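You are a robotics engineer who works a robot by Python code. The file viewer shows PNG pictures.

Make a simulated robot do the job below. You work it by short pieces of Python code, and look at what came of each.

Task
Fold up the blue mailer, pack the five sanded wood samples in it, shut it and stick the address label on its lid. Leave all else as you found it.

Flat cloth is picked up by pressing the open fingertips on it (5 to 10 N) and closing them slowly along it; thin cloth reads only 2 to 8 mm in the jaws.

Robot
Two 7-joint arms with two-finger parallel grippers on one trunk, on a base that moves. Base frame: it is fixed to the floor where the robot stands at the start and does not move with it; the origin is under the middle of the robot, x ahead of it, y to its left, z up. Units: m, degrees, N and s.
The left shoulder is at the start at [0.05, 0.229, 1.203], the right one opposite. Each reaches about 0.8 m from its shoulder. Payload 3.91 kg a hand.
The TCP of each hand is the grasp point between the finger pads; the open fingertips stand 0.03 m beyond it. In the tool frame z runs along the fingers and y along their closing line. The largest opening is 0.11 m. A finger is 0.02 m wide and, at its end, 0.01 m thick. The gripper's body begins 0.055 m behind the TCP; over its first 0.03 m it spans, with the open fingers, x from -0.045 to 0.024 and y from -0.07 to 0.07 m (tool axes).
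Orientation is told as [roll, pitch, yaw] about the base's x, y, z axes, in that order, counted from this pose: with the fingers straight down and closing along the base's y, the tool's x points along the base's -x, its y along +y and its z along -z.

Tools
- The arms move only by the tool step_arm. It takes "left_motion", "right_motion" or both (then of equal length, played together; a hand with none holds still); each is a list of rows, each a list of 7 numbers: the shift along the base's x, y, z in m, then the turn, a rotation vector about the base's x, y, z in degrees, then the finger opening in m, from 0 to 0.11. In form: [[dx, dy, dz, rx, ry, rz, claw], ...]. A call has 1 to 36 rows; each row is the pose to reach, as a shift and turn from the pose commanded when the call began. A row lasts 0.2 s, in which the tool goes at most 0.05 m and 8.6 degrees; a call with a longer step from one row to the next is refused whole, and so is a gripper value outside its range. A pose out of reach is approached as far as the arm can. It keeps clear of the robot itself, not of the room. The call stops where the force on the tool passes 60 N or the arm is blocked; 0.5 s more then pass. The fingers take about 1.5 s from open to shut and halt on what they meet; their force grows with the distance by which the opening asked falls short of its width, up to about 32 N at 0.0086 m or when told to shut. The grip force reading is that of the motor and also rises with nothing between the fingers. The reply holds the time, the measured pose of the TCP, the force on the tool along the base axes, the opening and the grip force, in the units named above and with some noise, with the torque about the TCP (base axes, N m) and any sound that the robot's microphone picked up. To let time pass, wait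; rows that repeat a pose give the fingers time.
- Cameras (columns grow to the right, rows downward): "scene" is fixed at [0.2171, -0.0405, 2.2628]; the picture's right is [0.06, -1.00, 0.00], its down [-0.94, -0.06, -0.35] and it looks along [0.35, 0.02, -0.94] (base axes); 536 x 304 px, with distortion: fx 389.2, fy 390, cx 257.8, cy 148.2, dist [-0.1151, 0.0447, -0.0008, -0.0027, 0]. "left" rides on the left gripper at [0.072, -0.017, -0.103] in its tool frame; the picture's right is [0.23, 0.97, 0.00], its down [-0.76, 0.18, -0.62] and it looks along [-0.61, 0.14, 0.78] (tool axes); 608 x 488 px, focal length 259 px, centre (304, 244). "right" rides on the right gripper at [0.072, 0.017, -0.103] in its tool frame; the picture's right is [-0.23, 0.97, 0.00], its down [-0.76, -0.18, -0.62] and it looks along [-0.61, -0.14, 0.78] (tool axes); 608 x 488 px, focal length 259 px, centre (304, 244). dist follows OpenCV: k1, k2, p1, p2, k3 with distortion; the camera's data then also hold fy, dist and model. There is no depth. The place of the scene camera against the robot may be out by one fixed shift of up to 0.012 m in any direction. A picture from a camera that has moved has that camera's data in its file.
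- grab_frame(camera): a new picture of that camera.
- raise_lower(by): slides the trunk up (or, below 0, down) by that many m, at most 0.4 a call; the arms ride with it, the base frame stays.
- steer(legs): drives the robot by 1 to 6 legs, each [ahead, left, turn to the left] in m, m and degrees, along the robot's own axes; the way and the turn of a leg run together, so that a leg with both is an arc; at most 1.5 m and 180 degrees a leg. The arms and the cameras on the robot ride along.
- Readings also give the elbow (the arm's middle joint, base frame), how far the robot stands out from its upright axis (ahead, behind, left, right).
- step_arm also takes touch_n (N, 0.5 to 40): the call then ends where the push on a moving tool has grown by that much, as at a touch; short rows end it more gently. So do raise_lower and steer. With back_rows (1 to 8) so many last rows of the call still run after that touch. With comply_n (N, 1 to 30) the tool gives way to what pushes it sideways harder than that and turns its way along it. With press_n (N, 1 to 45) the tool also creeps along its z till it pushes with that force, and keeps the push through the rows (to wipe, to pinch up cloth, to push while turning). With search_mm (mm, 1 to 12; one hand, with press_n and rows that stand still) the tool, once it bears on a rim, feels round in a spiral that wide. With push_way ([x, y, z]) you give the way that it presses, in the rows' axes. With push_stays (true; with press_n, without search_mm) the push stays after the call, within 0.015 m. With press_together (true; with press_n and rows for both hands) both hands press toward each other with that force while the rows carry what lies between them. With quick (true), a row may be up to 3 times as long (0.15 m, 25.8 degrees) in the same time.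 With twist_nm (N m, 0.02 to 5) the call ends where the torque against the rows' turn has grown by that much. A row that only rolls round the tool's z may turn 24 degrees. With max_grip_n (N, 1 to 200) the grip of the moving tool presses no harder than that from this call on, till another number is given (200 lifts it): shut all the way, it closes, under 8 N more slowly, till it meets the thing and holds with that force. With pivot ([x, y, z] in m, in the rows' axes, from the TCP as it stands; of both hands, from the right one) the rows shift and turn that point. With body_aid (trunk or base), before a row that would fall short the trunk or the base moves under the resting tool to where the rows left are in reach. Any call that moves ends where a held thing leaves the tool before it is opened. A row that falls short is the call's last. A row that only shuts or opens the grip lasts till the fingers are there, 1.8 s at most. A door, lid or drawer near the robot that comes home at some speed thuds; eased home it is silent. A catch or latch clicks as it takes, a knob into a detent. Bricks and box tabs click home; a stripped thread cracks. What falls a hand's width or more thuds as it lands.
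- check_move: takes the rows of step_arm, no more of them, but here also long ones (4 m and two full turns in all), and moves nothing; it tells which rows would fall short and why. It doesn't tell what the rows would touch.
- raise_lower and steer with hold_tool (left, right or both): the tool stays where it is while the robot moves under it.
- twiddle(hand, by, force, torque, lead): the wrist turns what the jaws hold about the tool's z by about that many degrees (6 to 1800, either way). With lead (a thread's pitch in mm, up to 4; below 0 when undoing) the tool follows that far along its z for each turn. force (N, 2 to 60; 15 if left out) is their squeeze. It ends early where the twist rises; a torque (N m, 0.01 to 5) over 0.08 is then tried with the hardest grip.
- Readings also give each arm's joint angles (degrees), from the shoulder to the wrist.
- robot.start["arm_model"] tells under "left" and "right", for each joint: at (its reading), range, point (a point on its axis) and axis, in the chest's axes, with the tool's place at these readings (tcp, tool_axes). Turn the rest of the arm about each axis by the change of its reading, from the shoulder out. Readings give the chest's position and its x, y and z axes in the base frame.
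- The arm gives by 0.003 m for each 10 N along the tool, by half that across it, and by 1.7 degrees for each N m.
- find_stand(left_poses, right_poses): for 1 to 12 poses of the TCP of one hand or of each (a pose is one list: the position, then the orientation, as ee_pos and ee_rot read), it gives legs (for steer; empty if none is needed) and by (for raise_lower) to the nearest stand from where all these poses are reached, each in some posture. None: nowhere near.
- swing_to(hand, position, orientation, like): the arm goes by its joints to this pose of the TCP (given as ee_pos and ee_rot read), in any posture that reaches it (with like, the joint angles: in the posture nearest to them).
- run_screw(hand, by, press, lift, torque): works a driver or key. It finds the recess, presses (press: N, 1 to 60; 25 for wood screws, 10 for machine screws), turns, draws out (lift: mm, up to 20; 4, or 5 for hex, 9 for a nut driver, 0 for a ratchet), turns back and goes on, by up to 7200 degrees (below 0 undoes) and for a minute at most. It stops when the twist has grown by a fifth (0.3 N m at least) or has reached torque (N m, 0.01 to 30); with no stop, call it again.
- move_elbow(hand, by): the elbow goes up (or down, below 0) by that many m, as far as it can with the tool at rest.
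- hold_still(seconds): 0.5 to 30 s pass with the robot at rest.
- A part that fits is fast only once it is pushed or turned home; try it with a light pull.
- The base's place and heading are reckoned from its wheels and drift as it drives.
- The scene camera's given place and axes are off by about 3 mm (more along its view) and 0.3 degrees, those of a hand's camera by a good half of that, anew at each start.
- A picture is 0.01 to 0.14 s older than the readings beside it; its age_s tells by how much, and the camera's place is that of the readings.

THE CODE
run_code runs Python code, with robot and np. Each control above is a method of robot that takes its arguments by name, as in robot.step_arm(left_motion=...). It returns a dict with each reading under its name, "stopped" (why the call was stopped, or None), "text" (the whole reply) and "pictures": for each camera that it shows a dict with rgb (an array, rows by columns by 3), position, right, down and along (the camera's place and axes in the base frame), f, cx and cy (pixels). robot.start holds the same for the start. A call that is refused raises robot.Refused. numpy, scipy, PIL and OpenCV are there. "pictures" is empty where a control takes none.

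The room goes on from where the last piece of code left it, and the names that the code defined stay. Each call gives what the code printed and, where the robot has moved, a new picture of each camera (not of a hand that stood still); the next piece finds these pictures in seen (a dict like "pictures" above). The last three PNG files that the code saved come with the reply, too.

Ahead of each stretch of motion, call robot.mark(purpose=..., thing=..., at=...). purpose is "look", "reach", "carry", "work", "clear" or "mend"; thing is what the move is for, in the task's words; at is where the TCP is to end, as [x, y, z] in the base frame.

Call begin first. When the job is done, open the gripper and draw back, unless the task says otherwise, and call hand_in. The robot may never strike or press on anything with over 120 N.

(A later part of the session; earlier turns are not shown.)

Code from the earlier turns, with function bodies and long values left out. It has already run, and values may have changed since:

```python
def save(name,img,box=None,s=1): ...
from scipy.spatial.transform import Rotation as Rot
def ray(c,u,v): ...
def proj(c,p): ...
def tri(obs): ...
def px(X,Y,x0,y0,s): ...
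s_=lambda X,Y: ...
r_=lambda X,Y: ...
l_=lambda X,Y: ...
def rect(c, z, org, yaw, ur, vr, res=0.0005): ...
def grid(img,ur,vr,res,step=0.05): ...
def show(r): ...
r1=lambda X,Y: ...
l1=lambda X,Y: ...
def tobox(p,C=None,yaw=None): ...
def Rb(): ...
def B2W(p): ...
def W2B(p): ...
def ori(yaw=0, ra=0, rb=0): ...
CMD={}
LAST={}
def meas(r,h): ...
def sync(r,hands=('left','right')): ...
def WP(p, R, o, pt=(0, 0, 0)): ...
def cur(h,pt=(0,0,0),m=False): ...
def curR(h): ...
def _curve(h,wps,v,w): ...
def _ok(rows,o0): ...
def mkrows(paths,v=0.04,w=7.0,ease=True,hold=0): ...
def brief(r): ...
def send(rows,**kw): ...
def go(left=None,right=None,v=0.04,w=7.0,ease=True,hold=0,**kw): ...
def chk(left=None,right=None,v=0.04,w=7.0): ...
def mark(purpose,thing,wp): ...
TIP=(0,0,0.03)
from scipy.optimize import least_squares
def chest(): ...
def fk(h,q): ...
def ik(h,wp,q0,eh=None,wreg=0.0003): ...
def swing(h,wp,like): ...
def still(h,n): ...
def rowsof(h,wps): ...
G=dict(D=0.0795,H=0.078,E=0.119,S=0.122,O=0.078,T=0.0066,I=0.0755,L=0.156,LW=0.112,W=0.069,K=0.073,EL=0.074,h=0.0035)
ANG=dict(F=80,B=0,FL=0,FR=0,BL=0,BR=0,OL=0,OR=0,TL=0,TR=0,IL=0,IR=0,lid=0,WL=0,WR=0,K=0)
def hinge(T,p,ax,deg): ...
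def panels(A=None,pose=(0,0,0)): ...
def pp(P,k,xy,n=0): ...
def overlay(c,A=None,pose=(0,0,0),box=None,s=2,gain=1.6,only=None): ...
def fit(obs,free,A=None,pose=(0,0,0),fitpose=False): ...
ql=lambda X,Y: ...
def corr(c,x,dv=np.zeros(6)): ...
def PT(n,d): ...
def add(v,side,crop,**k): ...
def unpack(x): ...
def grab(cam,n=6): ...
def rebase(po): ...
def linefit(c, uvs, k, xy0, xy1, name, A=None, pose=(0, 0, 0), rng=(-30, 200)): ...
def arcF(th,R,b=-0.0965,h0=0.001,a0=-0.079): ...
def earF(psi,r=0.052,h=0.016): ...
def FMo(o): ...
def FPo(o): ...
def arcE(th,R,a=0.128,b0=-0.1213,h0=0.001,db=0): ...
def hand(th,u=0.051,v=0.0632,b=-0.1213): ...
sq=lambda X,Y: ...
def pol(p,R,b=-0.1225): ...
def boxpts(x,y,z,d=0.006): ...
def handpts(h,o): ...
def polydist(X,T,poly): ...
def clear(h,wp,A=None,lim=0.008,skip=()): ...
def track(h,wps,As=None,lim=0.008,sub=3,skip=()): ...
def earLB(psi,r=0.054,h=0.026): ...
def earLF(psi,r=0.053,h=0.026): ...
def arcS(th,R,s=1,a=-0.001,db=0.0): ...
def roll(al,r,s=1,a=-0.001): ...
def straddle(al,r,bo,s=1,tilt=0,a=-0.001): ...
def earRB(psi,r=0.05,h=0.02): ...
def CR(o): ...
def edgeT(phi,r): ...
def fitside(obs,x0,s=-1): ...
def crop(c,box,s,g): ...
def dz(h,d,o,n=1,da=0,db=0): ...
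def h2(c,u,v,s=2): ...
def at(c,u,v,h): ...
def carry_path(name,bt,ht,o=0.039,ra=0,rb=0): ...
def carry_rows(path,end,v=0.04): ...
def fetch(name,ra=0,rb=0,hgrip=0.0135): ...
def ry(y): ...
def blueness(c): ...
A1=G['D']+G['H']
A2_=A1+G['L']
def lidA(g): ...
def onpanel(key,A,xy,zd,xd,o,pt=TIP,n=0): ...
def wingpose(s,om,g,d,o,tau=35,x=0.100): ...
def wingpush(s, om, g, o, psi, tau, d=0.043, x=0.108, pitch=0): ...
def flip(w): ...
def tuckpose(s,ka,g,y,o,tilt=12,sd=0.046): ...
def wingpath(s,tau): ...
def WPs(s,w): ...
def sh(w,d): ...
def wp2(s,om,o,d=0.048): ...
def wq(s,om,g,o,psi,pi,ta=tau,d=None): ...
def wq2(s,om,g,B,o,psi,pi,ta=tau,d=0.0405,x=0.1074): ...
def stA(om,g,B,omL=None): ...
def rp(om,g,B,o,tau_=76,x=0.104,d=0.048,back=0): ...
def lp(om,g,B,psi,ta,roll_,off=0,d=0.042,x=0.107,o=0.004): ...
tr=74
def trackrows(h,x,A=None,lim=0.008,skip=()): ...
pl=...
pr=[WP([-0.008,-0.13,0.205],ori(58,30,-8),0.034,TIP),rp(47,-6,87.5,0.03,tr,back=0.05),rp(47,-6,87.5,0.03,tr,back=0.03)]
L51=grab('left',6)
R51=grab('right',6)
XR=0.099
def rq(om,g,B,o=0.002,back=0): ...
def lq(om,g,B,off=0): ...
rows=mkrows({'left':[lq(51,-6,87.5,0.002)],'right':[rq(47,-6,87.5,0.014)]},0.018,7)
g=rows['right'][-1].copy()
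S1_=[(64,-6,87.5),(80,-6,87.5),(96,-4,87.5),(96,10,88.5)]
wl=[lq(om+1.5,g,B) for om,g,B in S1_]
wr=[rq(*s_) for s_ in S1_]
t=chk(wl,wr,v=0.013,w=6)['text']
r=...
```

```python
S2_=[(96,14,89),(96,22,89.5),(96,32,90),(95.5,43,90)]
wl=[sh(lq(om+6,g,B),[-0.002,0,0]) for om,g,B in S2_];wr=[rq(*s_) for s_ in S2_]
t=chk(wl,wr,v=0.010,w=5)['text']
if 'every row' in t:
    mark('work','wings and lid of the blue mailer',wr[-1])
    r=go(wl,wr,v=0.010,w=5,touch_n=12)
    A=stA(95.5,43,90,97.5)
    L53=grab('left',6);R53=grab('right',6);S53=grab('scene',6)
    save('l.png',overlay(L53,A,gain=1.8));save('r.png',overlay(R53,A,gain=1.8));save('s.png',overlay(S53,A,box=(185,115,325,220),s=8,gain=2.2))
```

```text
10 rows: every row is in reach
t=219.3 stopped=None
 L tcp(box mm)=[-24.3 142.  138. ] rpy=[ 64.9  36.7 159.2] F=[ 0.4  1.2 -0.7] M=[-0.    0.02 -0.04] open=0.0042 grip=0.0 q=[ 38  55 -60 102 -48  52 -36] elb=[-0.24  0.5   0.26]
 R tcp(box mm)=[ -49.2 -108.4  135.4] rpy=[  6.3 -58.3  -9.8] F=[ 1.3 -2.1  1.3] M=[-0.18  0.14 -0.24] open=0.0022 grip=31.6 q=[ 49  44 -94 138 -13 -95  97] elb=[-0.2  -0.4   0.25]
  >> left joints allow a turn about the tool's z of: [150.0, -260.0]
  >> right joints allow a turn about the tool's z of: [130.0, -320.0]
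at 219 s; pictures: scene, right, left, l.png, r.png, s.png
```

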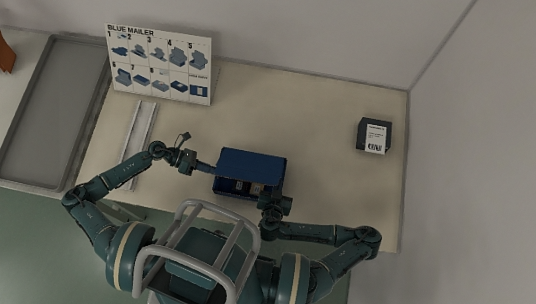

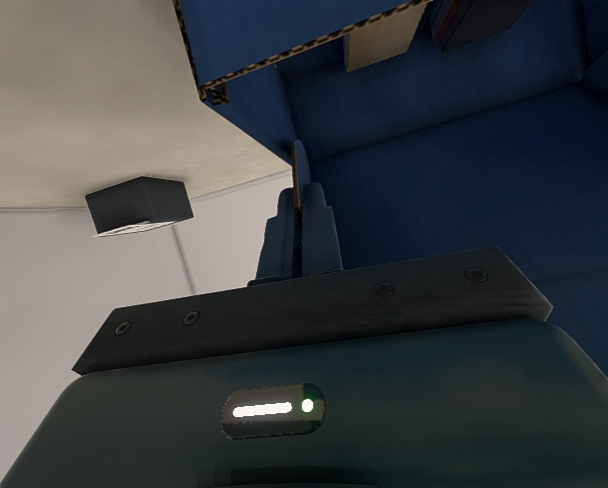

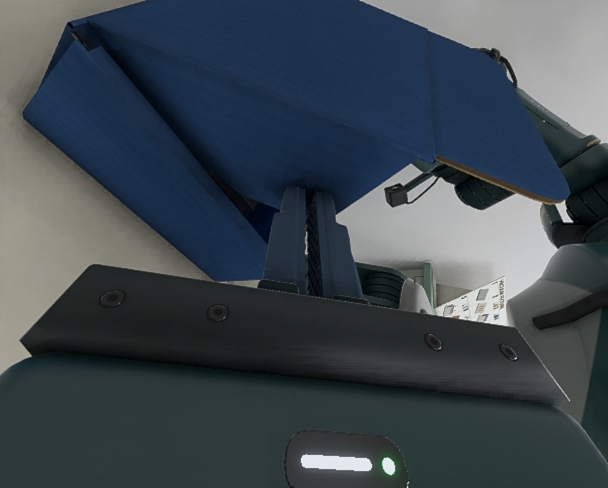

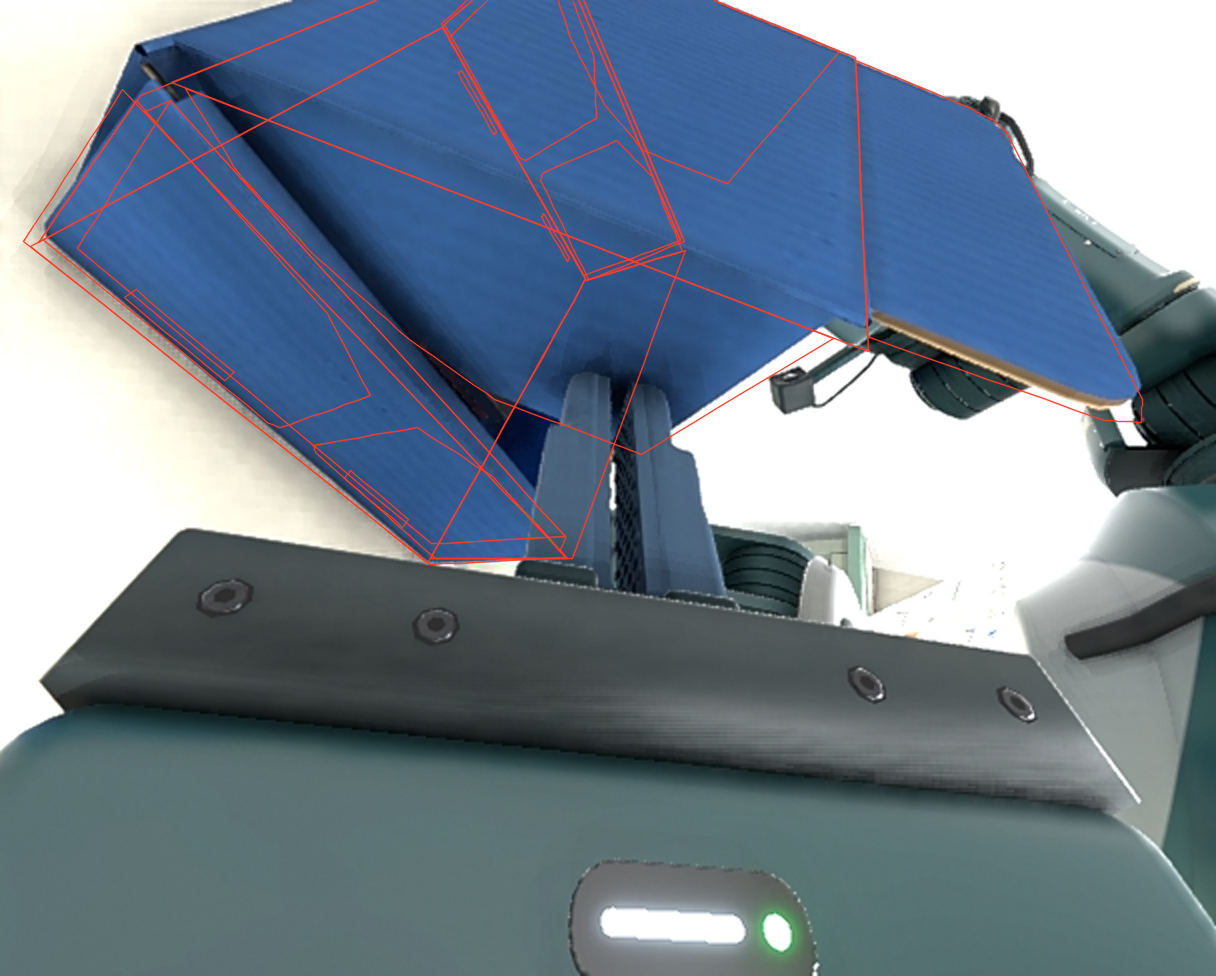

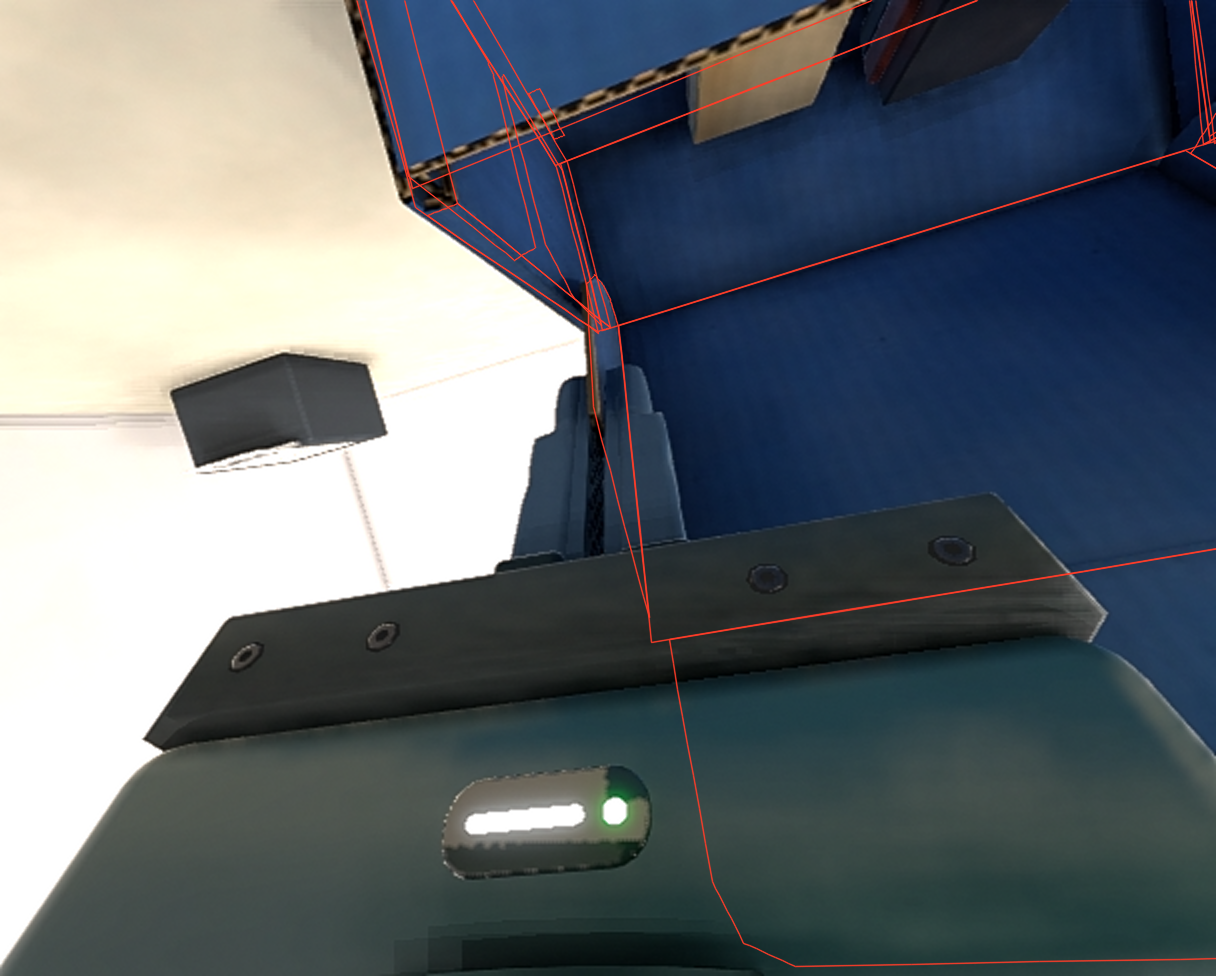

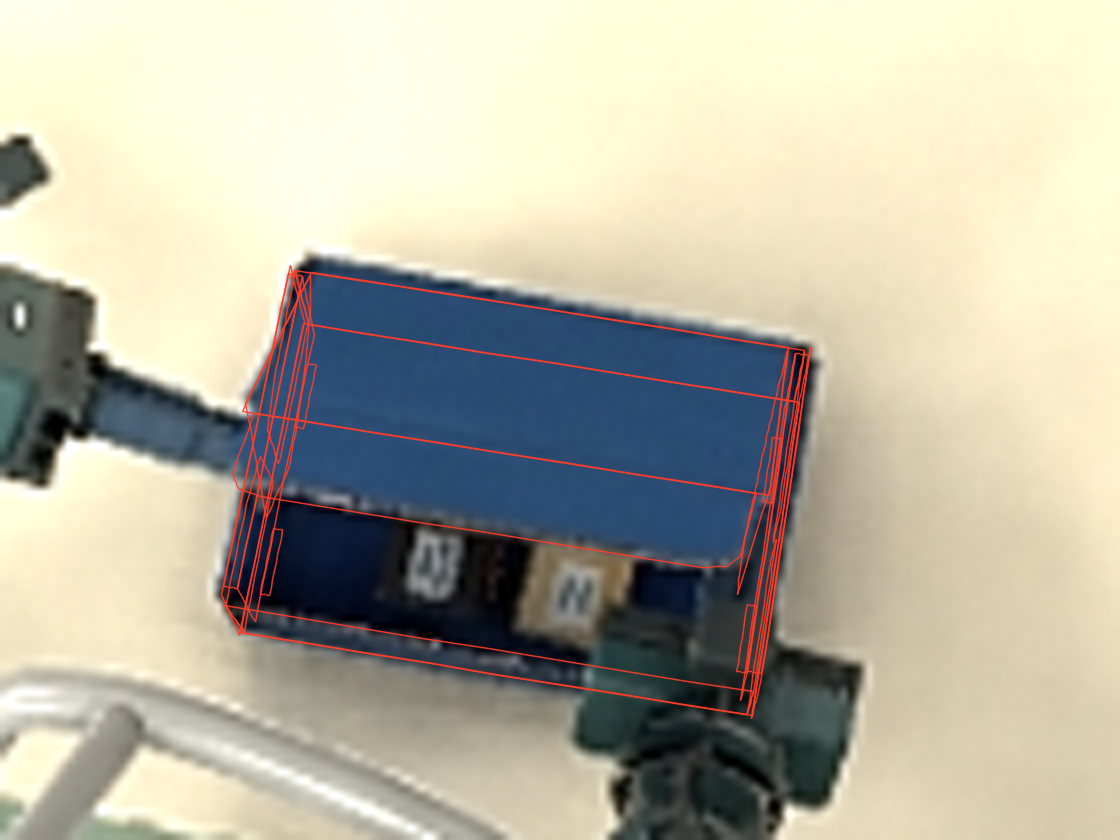

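```python
D_,H_,E_,S_,O_=G['D'],G['H'],G['E'],G['S'],G['O']
def fit6(obs,free,A,x0=None,prior=0.02):
    A={**ANG,**A}
    def un(x):
        B=dict(A);B.update({k:x[i] for i,k in enumerate(free)});v=x[len(free):]
        return B,v[:3]*1e-3,Rot.from_rotvec(np.radians(v[3:]))
    def f(x):
        B,t,R=un(x);P=panels(B)
        return np.concatenate([(proj(c,B2W(R.apply(pp(P,k,xy,n))+t))[0]-[u,v])*(2.5 if c['rgb'].shape[0]<400 else 1) for k,xy,n,(c,u,v) in obs]+[x[len(free):]*prior])
    s=least_squares(f,np.r_[[A[k] for k in free],np.zeros(6)]);B,t,R=un(s.x)
    print({k:round(float(B[k]),1) for k in free},'t mm',np.round(t*1e3,1),'rot',np.round(s.x[-3:],2),'res',np.round(s.fun[:-6],1));return B,t,R
sp=lambda c,X,Y:(c,*px(X,Y,185,115,8))
obs=[('OL',(.0805,S_),-.0012,h2(L53,46,232)),('OL',(-.0805,S_),-.0012,h2(L53,432,560)),('B',(D_+H_,E_),0,h2(L53,141,48)),('OL',(.0805,S_+O_),-.0006,h2(L53,150,85)),('lid',(A1,G['LW']),-.0012,h2(L53,176,45)),
('K',(A2_,.108),-.0012,h2(L53,872,311)),('K',(A2_,-.108),-.0012,h2(L53,857,60)),('K',(A2_+.069,.1),0,h2(L53,1126,402)),
('F',(-D_-H_,-E_),0,h2(R53,410,173)),('OR',(-.0805,-S_-O_),-.0006,h2(R53,404,200)),('OR',(.0805,-S_-O_),-.0006,h2(R53,586,326)),
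('B',(D_+H_,E_),0,sp(S53,304,258)),('B',(D_+H_,-E_),0,sp(S53,815,347)),('F',(-D_-H_,E_),0,sp(S53,223,598))]
Bf,t6,R6=fit6(obs,['B','lid','F'],stA(95.5,43,88,100))
P=panels(Bf)
for k,xy in [('base',(D_,S_)),('base',(D_,-S_)),('base',(-D_,S_)),('base',(-D_,-S_)),('lid',(A1,.1134)),('lid',(A1,-.1134)),('K',(A2_,.108)),('K',(A2_,-.108)),('K',(A2_+.073,.108))]: print(k,np.round(R6.apply(pp(P,k,xy))+t6,4))
save('l.png',crop(L53,(0,0,300,290),4,2.6))
```

```text
{'B': 86.2, 'lid': 48.0, 'F': 88.2} t mm [-2.8 -1.   1.3] rot [ 1.07  0.03 -0.81] res [-5.7  2.9  1.5  3.8 -0.6  4.  -1.4 -2.5 -3.6 -3.1  0.5  1.2 -3.6  1.
  3.4  2.8 -4.6  5.6 -7.2 -2.2  0.7  2.7 -0.2  0.7 -0.9  1.   1.5  0. ]
base [[0.078  0.1216 0.005 ]]
base [[ 0.0744 -0.126   0.0004]]
base [[-0.08    0.1238  0.0051]]
base [[-0.0836 -0.1237  0.0005]]
lid [[0.083  0.1096 0.0828]]
lid [[ 0.0798 -0.1171  0.0786]]
K [[-0.0249  0.1037  0.1936]]
K [[-0.0279 -0.1122  0.1895]]
K [[-0.0757  0.1035  0.2459]]
at 219 s; pictures: l.png
```

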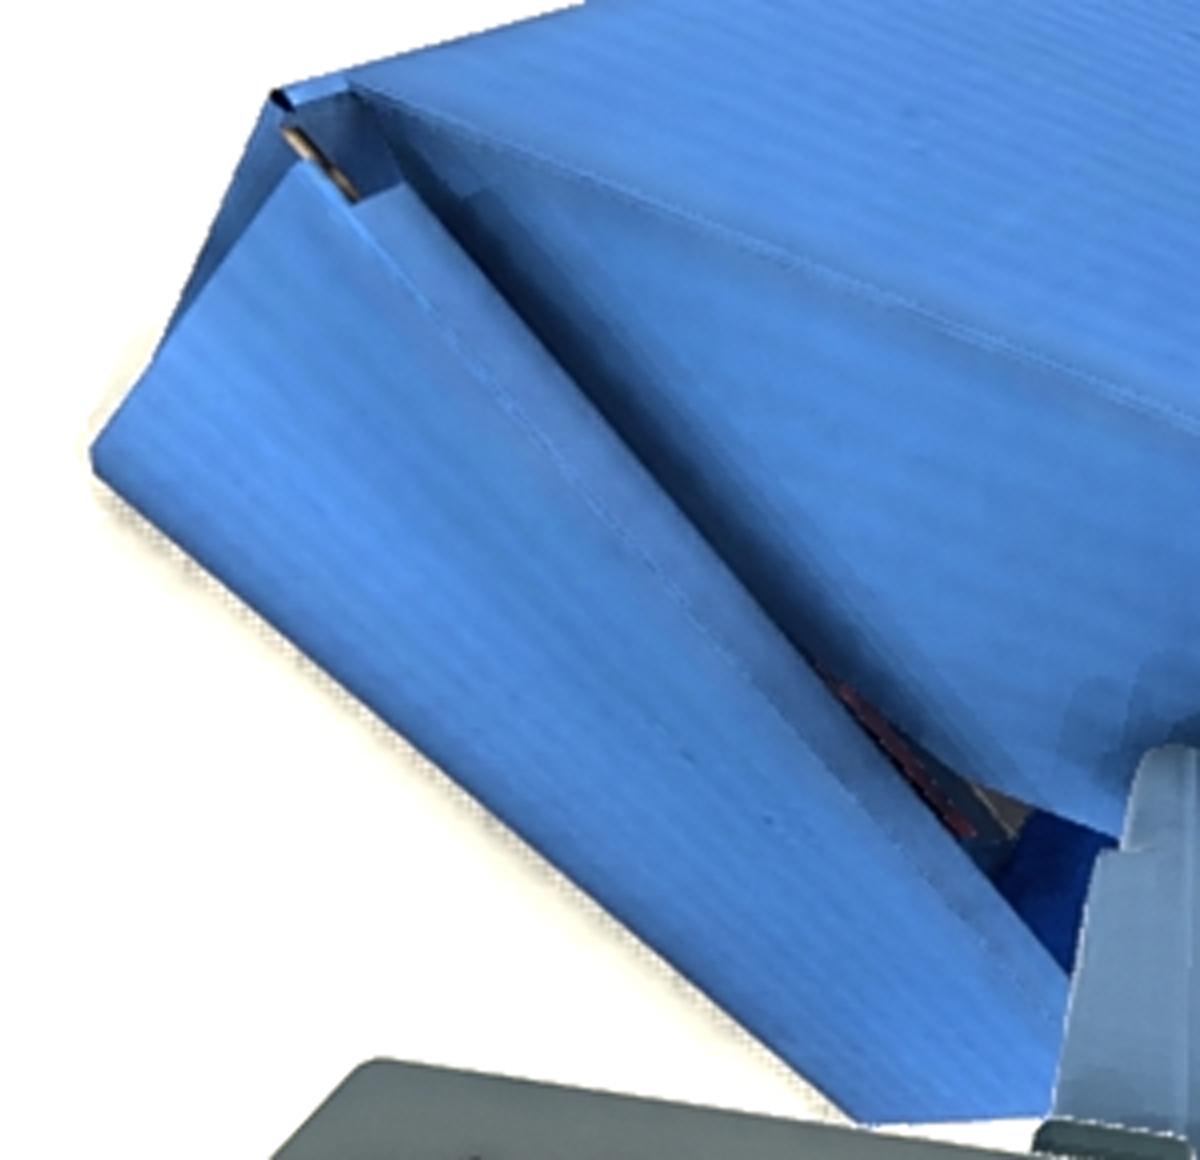

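```python
rebase((-0.0028,-0.001,-0.8))
ANG.update({'B':86.5,'lid':47.6,'WL':92,'WR':95,'F':87.5})
def tk(ka,g,y,o,B=None,tilt=4,sd=0.046):
    B=ANG['B'] if B is None else B;t=np.radians(tilt)
    return flip(onpanel('K',{'K':ka,'B':B,'lid':g+90-B},(A2_+sd,y),(np.sin(t),-np.cos(t),0),(np.cos(t),np.sin(t),0),o))
c=cur('left',TIP);Rn=Rb().inv()*CMD['left'][1]
end=tk(0,44,0.128,0.03);Re=Rb().inv()*end[1]
def mid(f): return Rot.from_rotvec((Re*Rn.inv()).as_rotvec()*f)*Rn
pl=[WP(c+[0,0.022,0.008],mid(0.12),0.008,TIP),WP([-0.045,0.145,0.19],mid(0.6),0.022,TIP),end]
rows=mkrows({'left':pl},0.025,7.5);print(len(rows['left']));trackrows('left',rows['left'],lim=0.012)
track('left',pl,lim=0.0)
t=robot.check_move(left_motion=np.round(rows['left'],5).tolist())['text'];print(t)
fold=[tk(0,44,0.092,0.02)]+[tk(k,g,0.092,0.002) for k,g in [(25,45),(50,47),(75,50),(99,55),(99,68)]]
print(robot.check_move(left_motion=np.round(np.vstack([rows['left'],rowsof('left',fold)]),5).tolist())['text'])
```

```text
{'C': array([0.6211, 0.0117, 0.799 ]), 'yaw': np.float64(-6.705328441932509)}
13
left 0 ['f+/WL 6', 'f-/WL 9']
0 [ 38  58 -59  99 -42  57 -30]  
1 [ 39  63 -61 102 -24  60   1]  
2 [ 39  65 -65 109 -11  52  25]  
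every row is in reach
every row is in reach
at 219 s; pictures: scene
```

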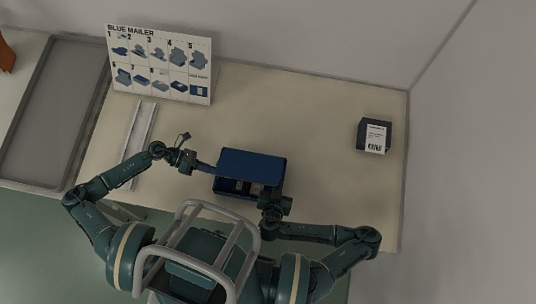

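```python
mark('reach','tuck flap of the blue mailer',end)
r=send(rows)
L54=grab('left',6);R54=grab('right',6);S54=grab('scene',8)
save('l.png',overlay(L54,gain=1.8));save('r.png',overlay(R54,gain=1.8));save('s.png',overlay(S54,box=(185,115,325,220),s=8,gain=2.2))
```

```text
t=222.4 stopped=None
 L tcp(box mm)=[-54.8 157.7 219.7] rpy=[ 94.5 -46.  173.9] F=[-0.6  0.4  0.2] M=[ 0.03 -0.02  0.  ] open=0.0304 grip=0.1 q=[ 39  65 -65 109 -11  52  25] elb=[-0.27  0.53  0.3 ]
 R tcp(box mm)=[ -44.2 -106.5  135.5] rpy=[  6.2 -58.   -8.6] F=[ 0.1  1.2 -0.4] M=[-0.16  0.23 -0.03] open=0.0022 grip=31.9 q=[ 49  44 -94 138 -12 -95  96] elb=[-0.2  -0.4   0.25]
  >> left joints allow a turn about the tool's z of: [240.0, -180.0]
at 222 s; pictures: scene, left, l.png, r.png, s.png
```

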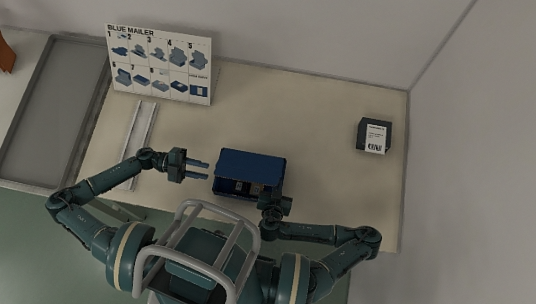

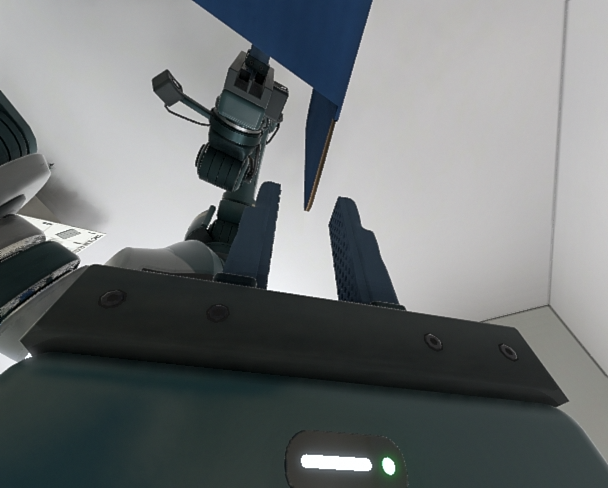

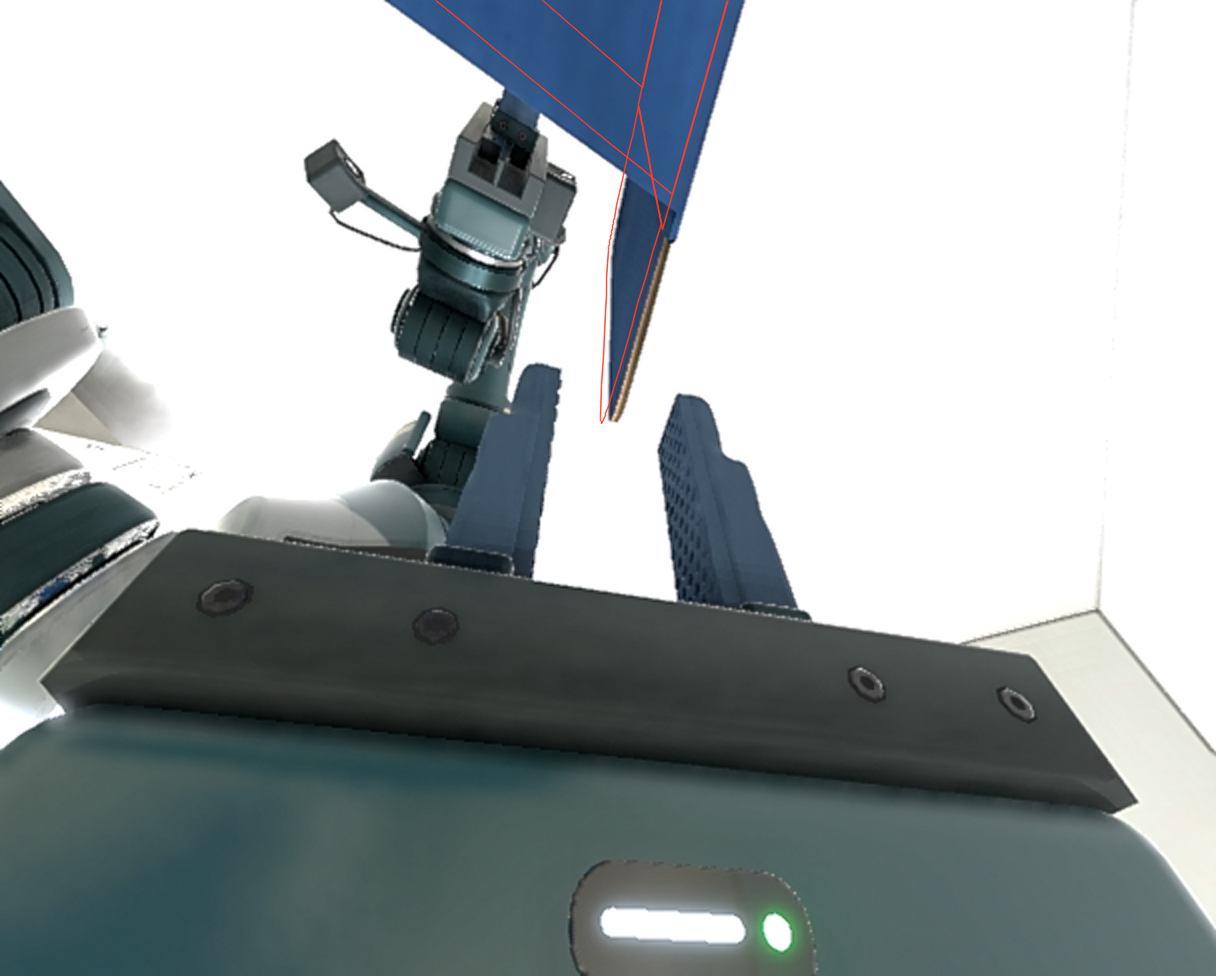

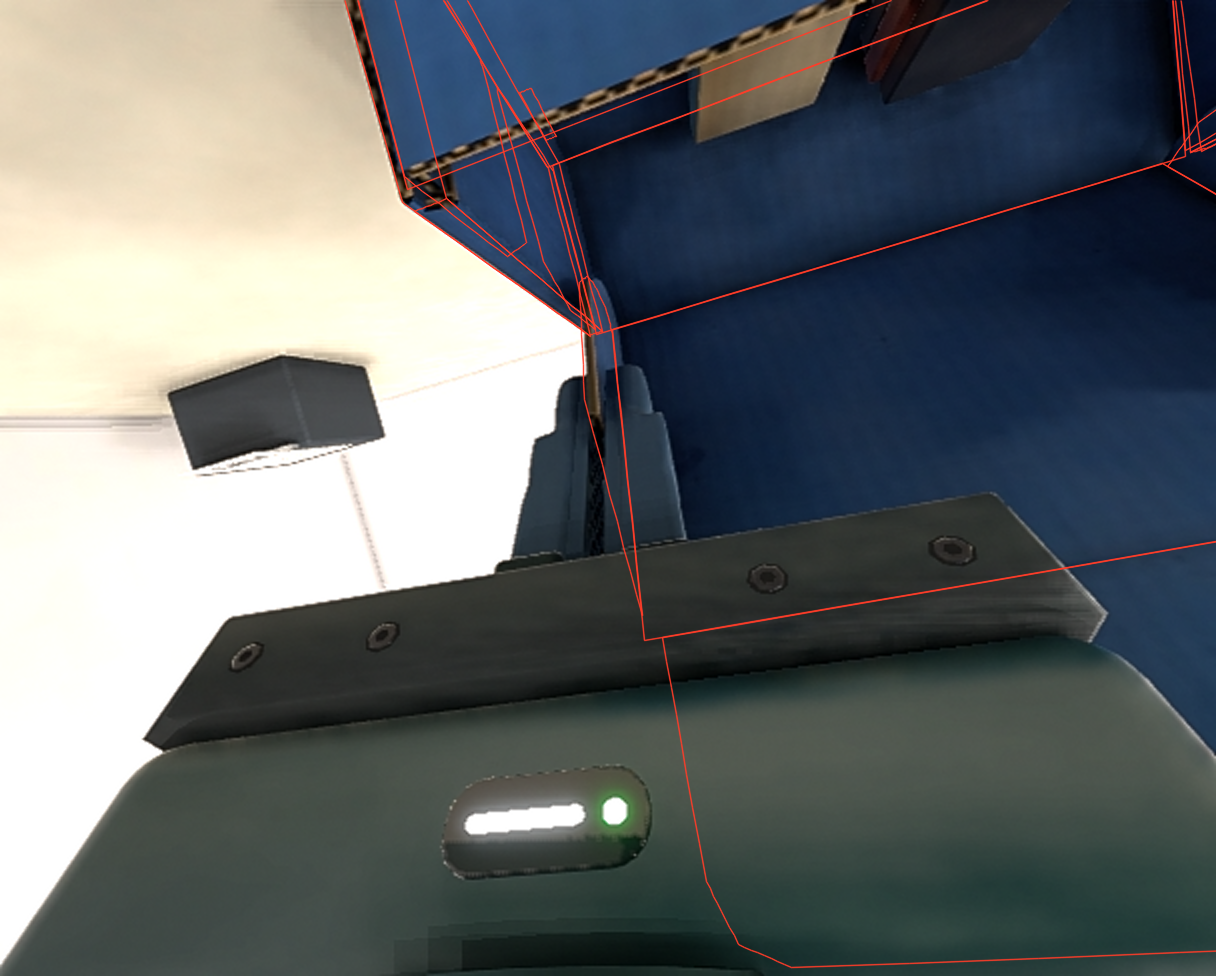

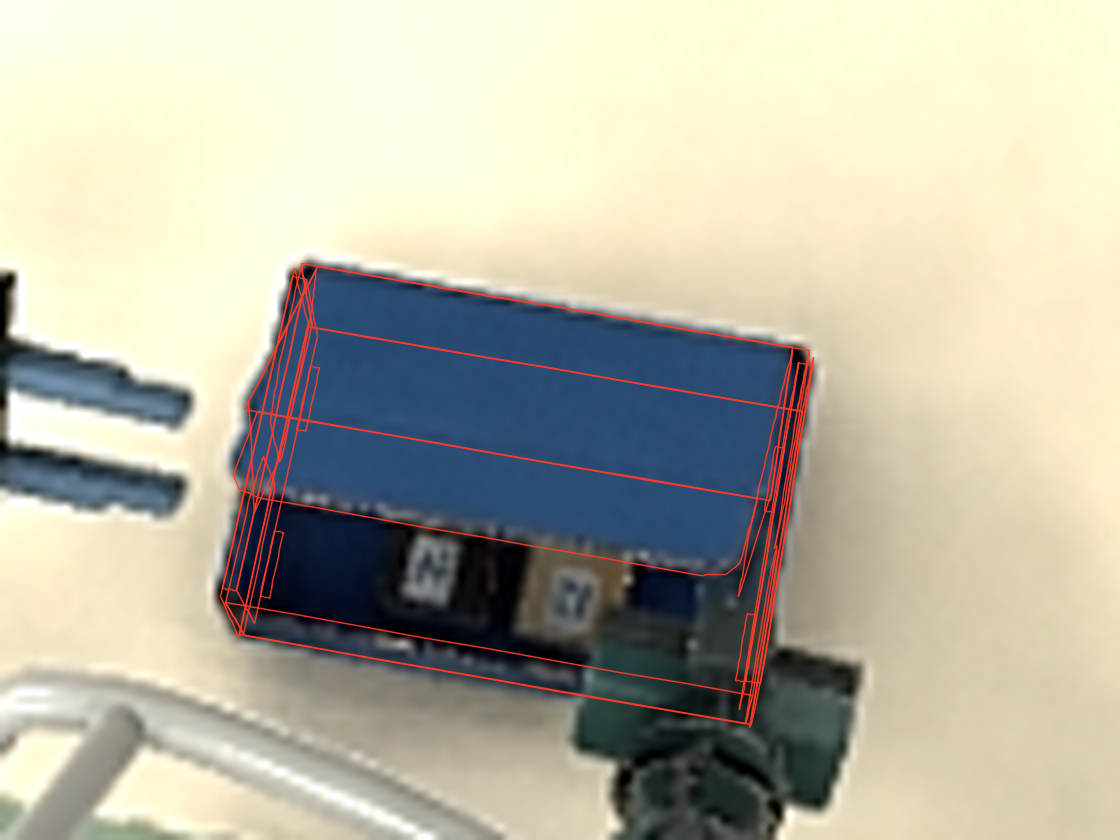

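```python
save('l.png',crop(L54,(280,70,380,230),7,2.6))
def onb(c,u,v,b):
    o_,d_=ray(c,u,v);o_=W2B(o_);d_=Rb().inv().apply(d_);return o_+d_*(b-o_[1])/d_[1]
for bb in (-0.001,0,0.001):
    c0=onb(*h2(L54,668,240),0.108+bb);c1=onb(*h2(L54,625,400),0.108+bb)
    w0=onb(*h2(L54,671,211),0.1149+bb);w1=onb(*h2(L54,386,0),0.1155+bb);l1=onb(*h2(L54,743,0),0.1134+bb)
    ex=(c1-c0);ex/=np.linalg.norm(ex);g=np.degrees(np.arctan2(-ex[0],ex[2]));ed=np.array([-ex[2],0,ex[0]])
    print('crease',np.round(c0,4),'gamma %.1f'%g,[ (round(float((p-c0)@ex),4),round(float((p-c0)@ed),4)) for p in (c1,w0,w1,l1)])
P=panels();print(pp(P,'K',(A2_,.108)))
```

```text
crease [-0.0241  0.107   0.1955] gamma 42.6 [(0.0496, 0.0), (-0.0083, 0.0022), (-0.0324, 0.0653), (-0.0461, -0.0011)]
crease [-0.024   0.108   0.1952] gamma 42.6 [(0.0492, 0.0), (-0.0083, 0.0022), (-0.0322, 0.0648), (-0.0458, -0.0011)]
crease [-0.024   0.109   0.1949] gamma 42.6 [(0.0489, -0.0), (-0.0082, 0.0021), (-0.032, 0.0643), (-0.0455, -0.0011)]
[[-0.0238  0.108   0.1906]]
at 222 s; pictures: l.png
```

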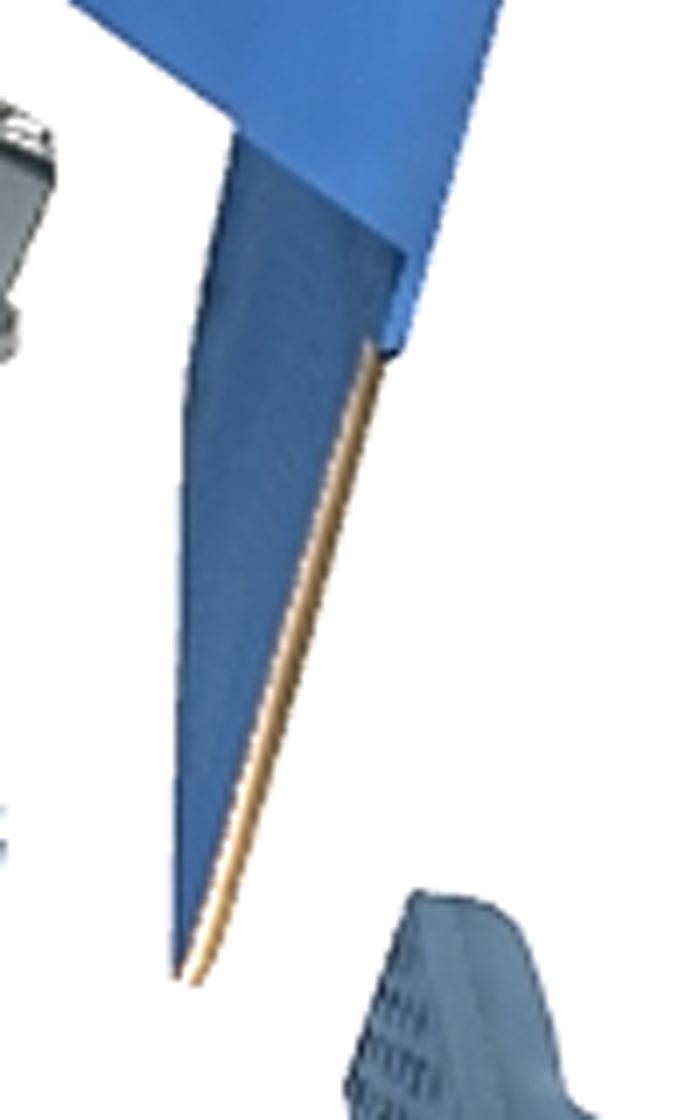

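```python
ANG.update({'lid':46.3,'WL':89,'WR':95})
c=cur('right',TIP);Rn=Rb().inv()*CMD['right'][1];ax=Rn.apply([0,0,1]);print(c,ax)
def rot(e,R): return Rot.from_euler('xyz',e,degrees=True)*R
def rout(v):
    p1=c-ax*0.034
    if v==0: return [WP(p1,Rn,0.02,TIP),WP(p1+[0,-0.05,0],Rn,0.015,TIP),WP(p1+[0.01,-0.095,0.005],rot([0,6,8],Rn),0.01,TIP),WP([0.01,-0.21,0.19],ori(0,10,-25),0.01,TIP)]
    if v==1: return [WP(p1,rot([0,-4,0],Rn),0.02,TIP),WP(p1+[0,-0.035,0],rot([0,-4,-4],Rn),0.015,TIP),WP(p1+[0.03,-0.085,0.0],rot([0,-2,-6],Rn),0.01,TIP),WP([0.03,-0.21,0.17],ori(0,8,-35),0.01,TIP)]
    if v==2: return [WP(p1,Rn,0.02,TIP),WP(p1+[0,-0.03,0],Rn,0.012,TIP),WP(p1+[0.025,-0.07,-0.01],rot([0,2,6],Rn),0.008,TIP),WP([0.03,-0.205,0.15],ori(0,8,-40),0.01,TIP)]
for v in (0,1,2):
    w=rout(v);x=mkrows({'right':w},0.02,7)['right'];trackrows('right',x,lim=0.008,skip=('WR',))
    print(v,len(x),robot.check_move(right_motion=np.round(x,5).tolist())['text'])
track('right',rout(2),lim=0)
```

```text
[-0.0192 -0.1081  0.1195] [ 0.8565 -0.0145 -0.5159]
0 12 right hand would fall short: row 3, 4, 5, 6, 7, 8, 9, 10, 11, 12 (row 3: joint 4 at its end (1 is at the shoulder); short by 0.009 m and 0.0 degrees; another posture of the arm reaches the last pose; with body_aid the robot looks for a place from which the rows are in reach)
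1 14 right hand would fall short: row 5, 6 (row 5: joint 4 at its end (1 is at the shoulder); short by 0.019 m and 1.0 degrees; another posture of the arm reaches the last pose; with body_aid the robot looks for a place from which the rows are in reach)
2 11 right hand would fall short: row 3, 4, 5, 6, 7 (row 3: joint 4 at its end (1 is at the shoulder); short by 0.008 m and 0.0 degrees; another posture of the arm reaches the last pose; with body_aid the robot looks for a place from which the rows are in reach)
0 [  48   44  -96  144  -16 -101   96]  
1 [  54   50 -103  144  -16  -97  102] ERR 0.009 1.1 
2 [  59   67 -103  144  -11  -72   99]  
3 [ 75  71 -94 133  38 -57  73]
at 222 s; pictures: scene
```

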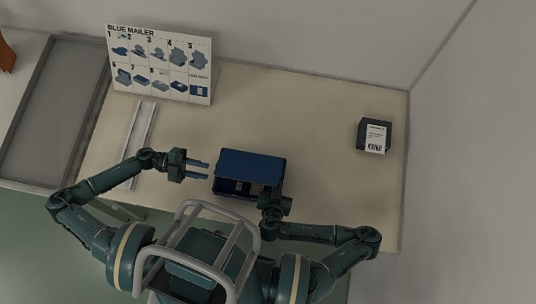

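```python
HG=np.array([0.0806,0.0814]);Ll=0.1546
def tkm(ka,g,y,o,tilt=4,sd=0.046,n=0.0,hg=None):
    hg=HG if hg is None else hg
    G_=np.radians(g);K_=np.radians(g+ka);t=np.radians(tilt)
    cr=hg+Ll*np.array([-np.sin(G_),np.cos(G_)]);e=np.array([-np.sin(K_),0,np.cos(K_)]);nn=np.array([-np.cos(K_),0,-np.sin(K_)])
    p=np.array([cr[0],y,cr[1]])+sd*e+n*nn;eb=np.array([0,1.,0])
    z=np.sin(t)*e-np.cos(t)*eb;x=-(np.cos(t)*e+np.sin(t)*eb)
    return WP(p,Rot.from_matrix(np.c_[x,np.cross(z,x),z]),o,TIP)
w=tkm(0,42.6,0.092,0.014);print(np.degrees((w[1]*CMD['left'][1].inv()).magnitude()),W2B(w[0])-W2B(CMD['left'][0]))
x=mkrows({'left':[w]},0.018,7)['left'];g=x[-1].copy();g[6]=0.002
mark('reach','tuck flap of the blue mailer',w)
r=send({'left':np.vstack([x,g])})
if r['stopped'] is None and 0.0015<r['left_opening']<0.004:
    mark('clear','right wing of the blue mailer',CMD['right'])
    r=send({'right':np.array([[0,0,0,0,0,0,0.018]])})
    r=robot.raise_lower(by=0.06,hold_tool='both');LAST['r']=r;brief(r);sync(r)
L55=grab('left',6);R55=grab('right',6);S55=grab('scene',8)
save('l.png',overlay(L55,gain=1.8));save('r.png',overlay(R55,gain=1.8));save('s.png',overlay(S55,box=(185,115,325,220),s=8,gain=2.2))
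```

```text
1.399999999999988 [ 0.0004 -0.036   0.0052]
t=224.1 stopped=None
 L tcp(box mm)=[-53.2 121.3 227.2] rpy=[ 94.2 -47.2 173.9] F=[ 1.7 -0.1  2.5] M=[-0.   -0.08 -0.02] open=0.0019 grip=32.2 q=[ 41  61 -66 111 -13  46  29] elb=[-0.25  0.52  0.28]
 R tcp(box mm)=[ -46.6 -108.1  134.3] rpy=[  6.4 -58.   -8.7] F=[0.7 0.1 0.1] M=[-0.13  0.16  0.03] open=0.0022 grip=32.0 q=[ 49  44 -94 138 -12 -95  97] elb=[-0.2  -0.4   0.25]
  >> left joints allow a turn about the tool's z of: [240.0, -190.0]
t=224.9 stopped=None
 L tcp(box mm)=[-53.3 121.4 227. ] rpy=[ 94.3 -47.  173.9] F=[0.2 0.3 2.3] M=[ 0.06 -0.12  0.03] open=0.0018 grip=31.9 q=[ 41  61 -66 111 -14  46  29] elb=[-0.25  0.52  0.28]
 R tcp(box mm)=[ -46.  -107.3  136.3] rpy=[  7.6 -58.3  -9.6] F=[-0.4  0.1  0. ] M=[0.02 0.   0.  ] open=0.0183 grip=0.0 q=[ 49  45 -94 138 -13 -94  97] elb=[-0.2  -0.41  0.25]
  >> left_mean force: [0.9, -0.29, 2.48]
  >> right_mean force: [-0.04, 0.15, -0.65]
  >> right joints allow a turn about the tool's z of: [130.0, -320.0]
t=226.5 stopped=None
 L tcp(box mm)=[-56.1 121.5 226.1] rpy=[ 94.4 -47.1 173.5] F=[-0.8  1.1  2.5] M=[-0.03 -0.1  -0.09] open=0.0018 grip=32.3 q=[ 36  57 -69 103 -14  50  21] elb=[-0.25  0.5   0.32]
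 R tcp(box mm)=[ -45.8 -107.2  136. ] rpy=[  7.6 -58.3  -9.6] F=[0.  0.  0.6] M=[ 0.02 -0.03  0.02] open=0.0183 grip=0.1 q=[ 45  44 -99 130 -20 -88 102] elb=[-0.21 -0.4   0.29]
at 227 s; pictures: scene, right, left, l.png, r.png, s.png
```

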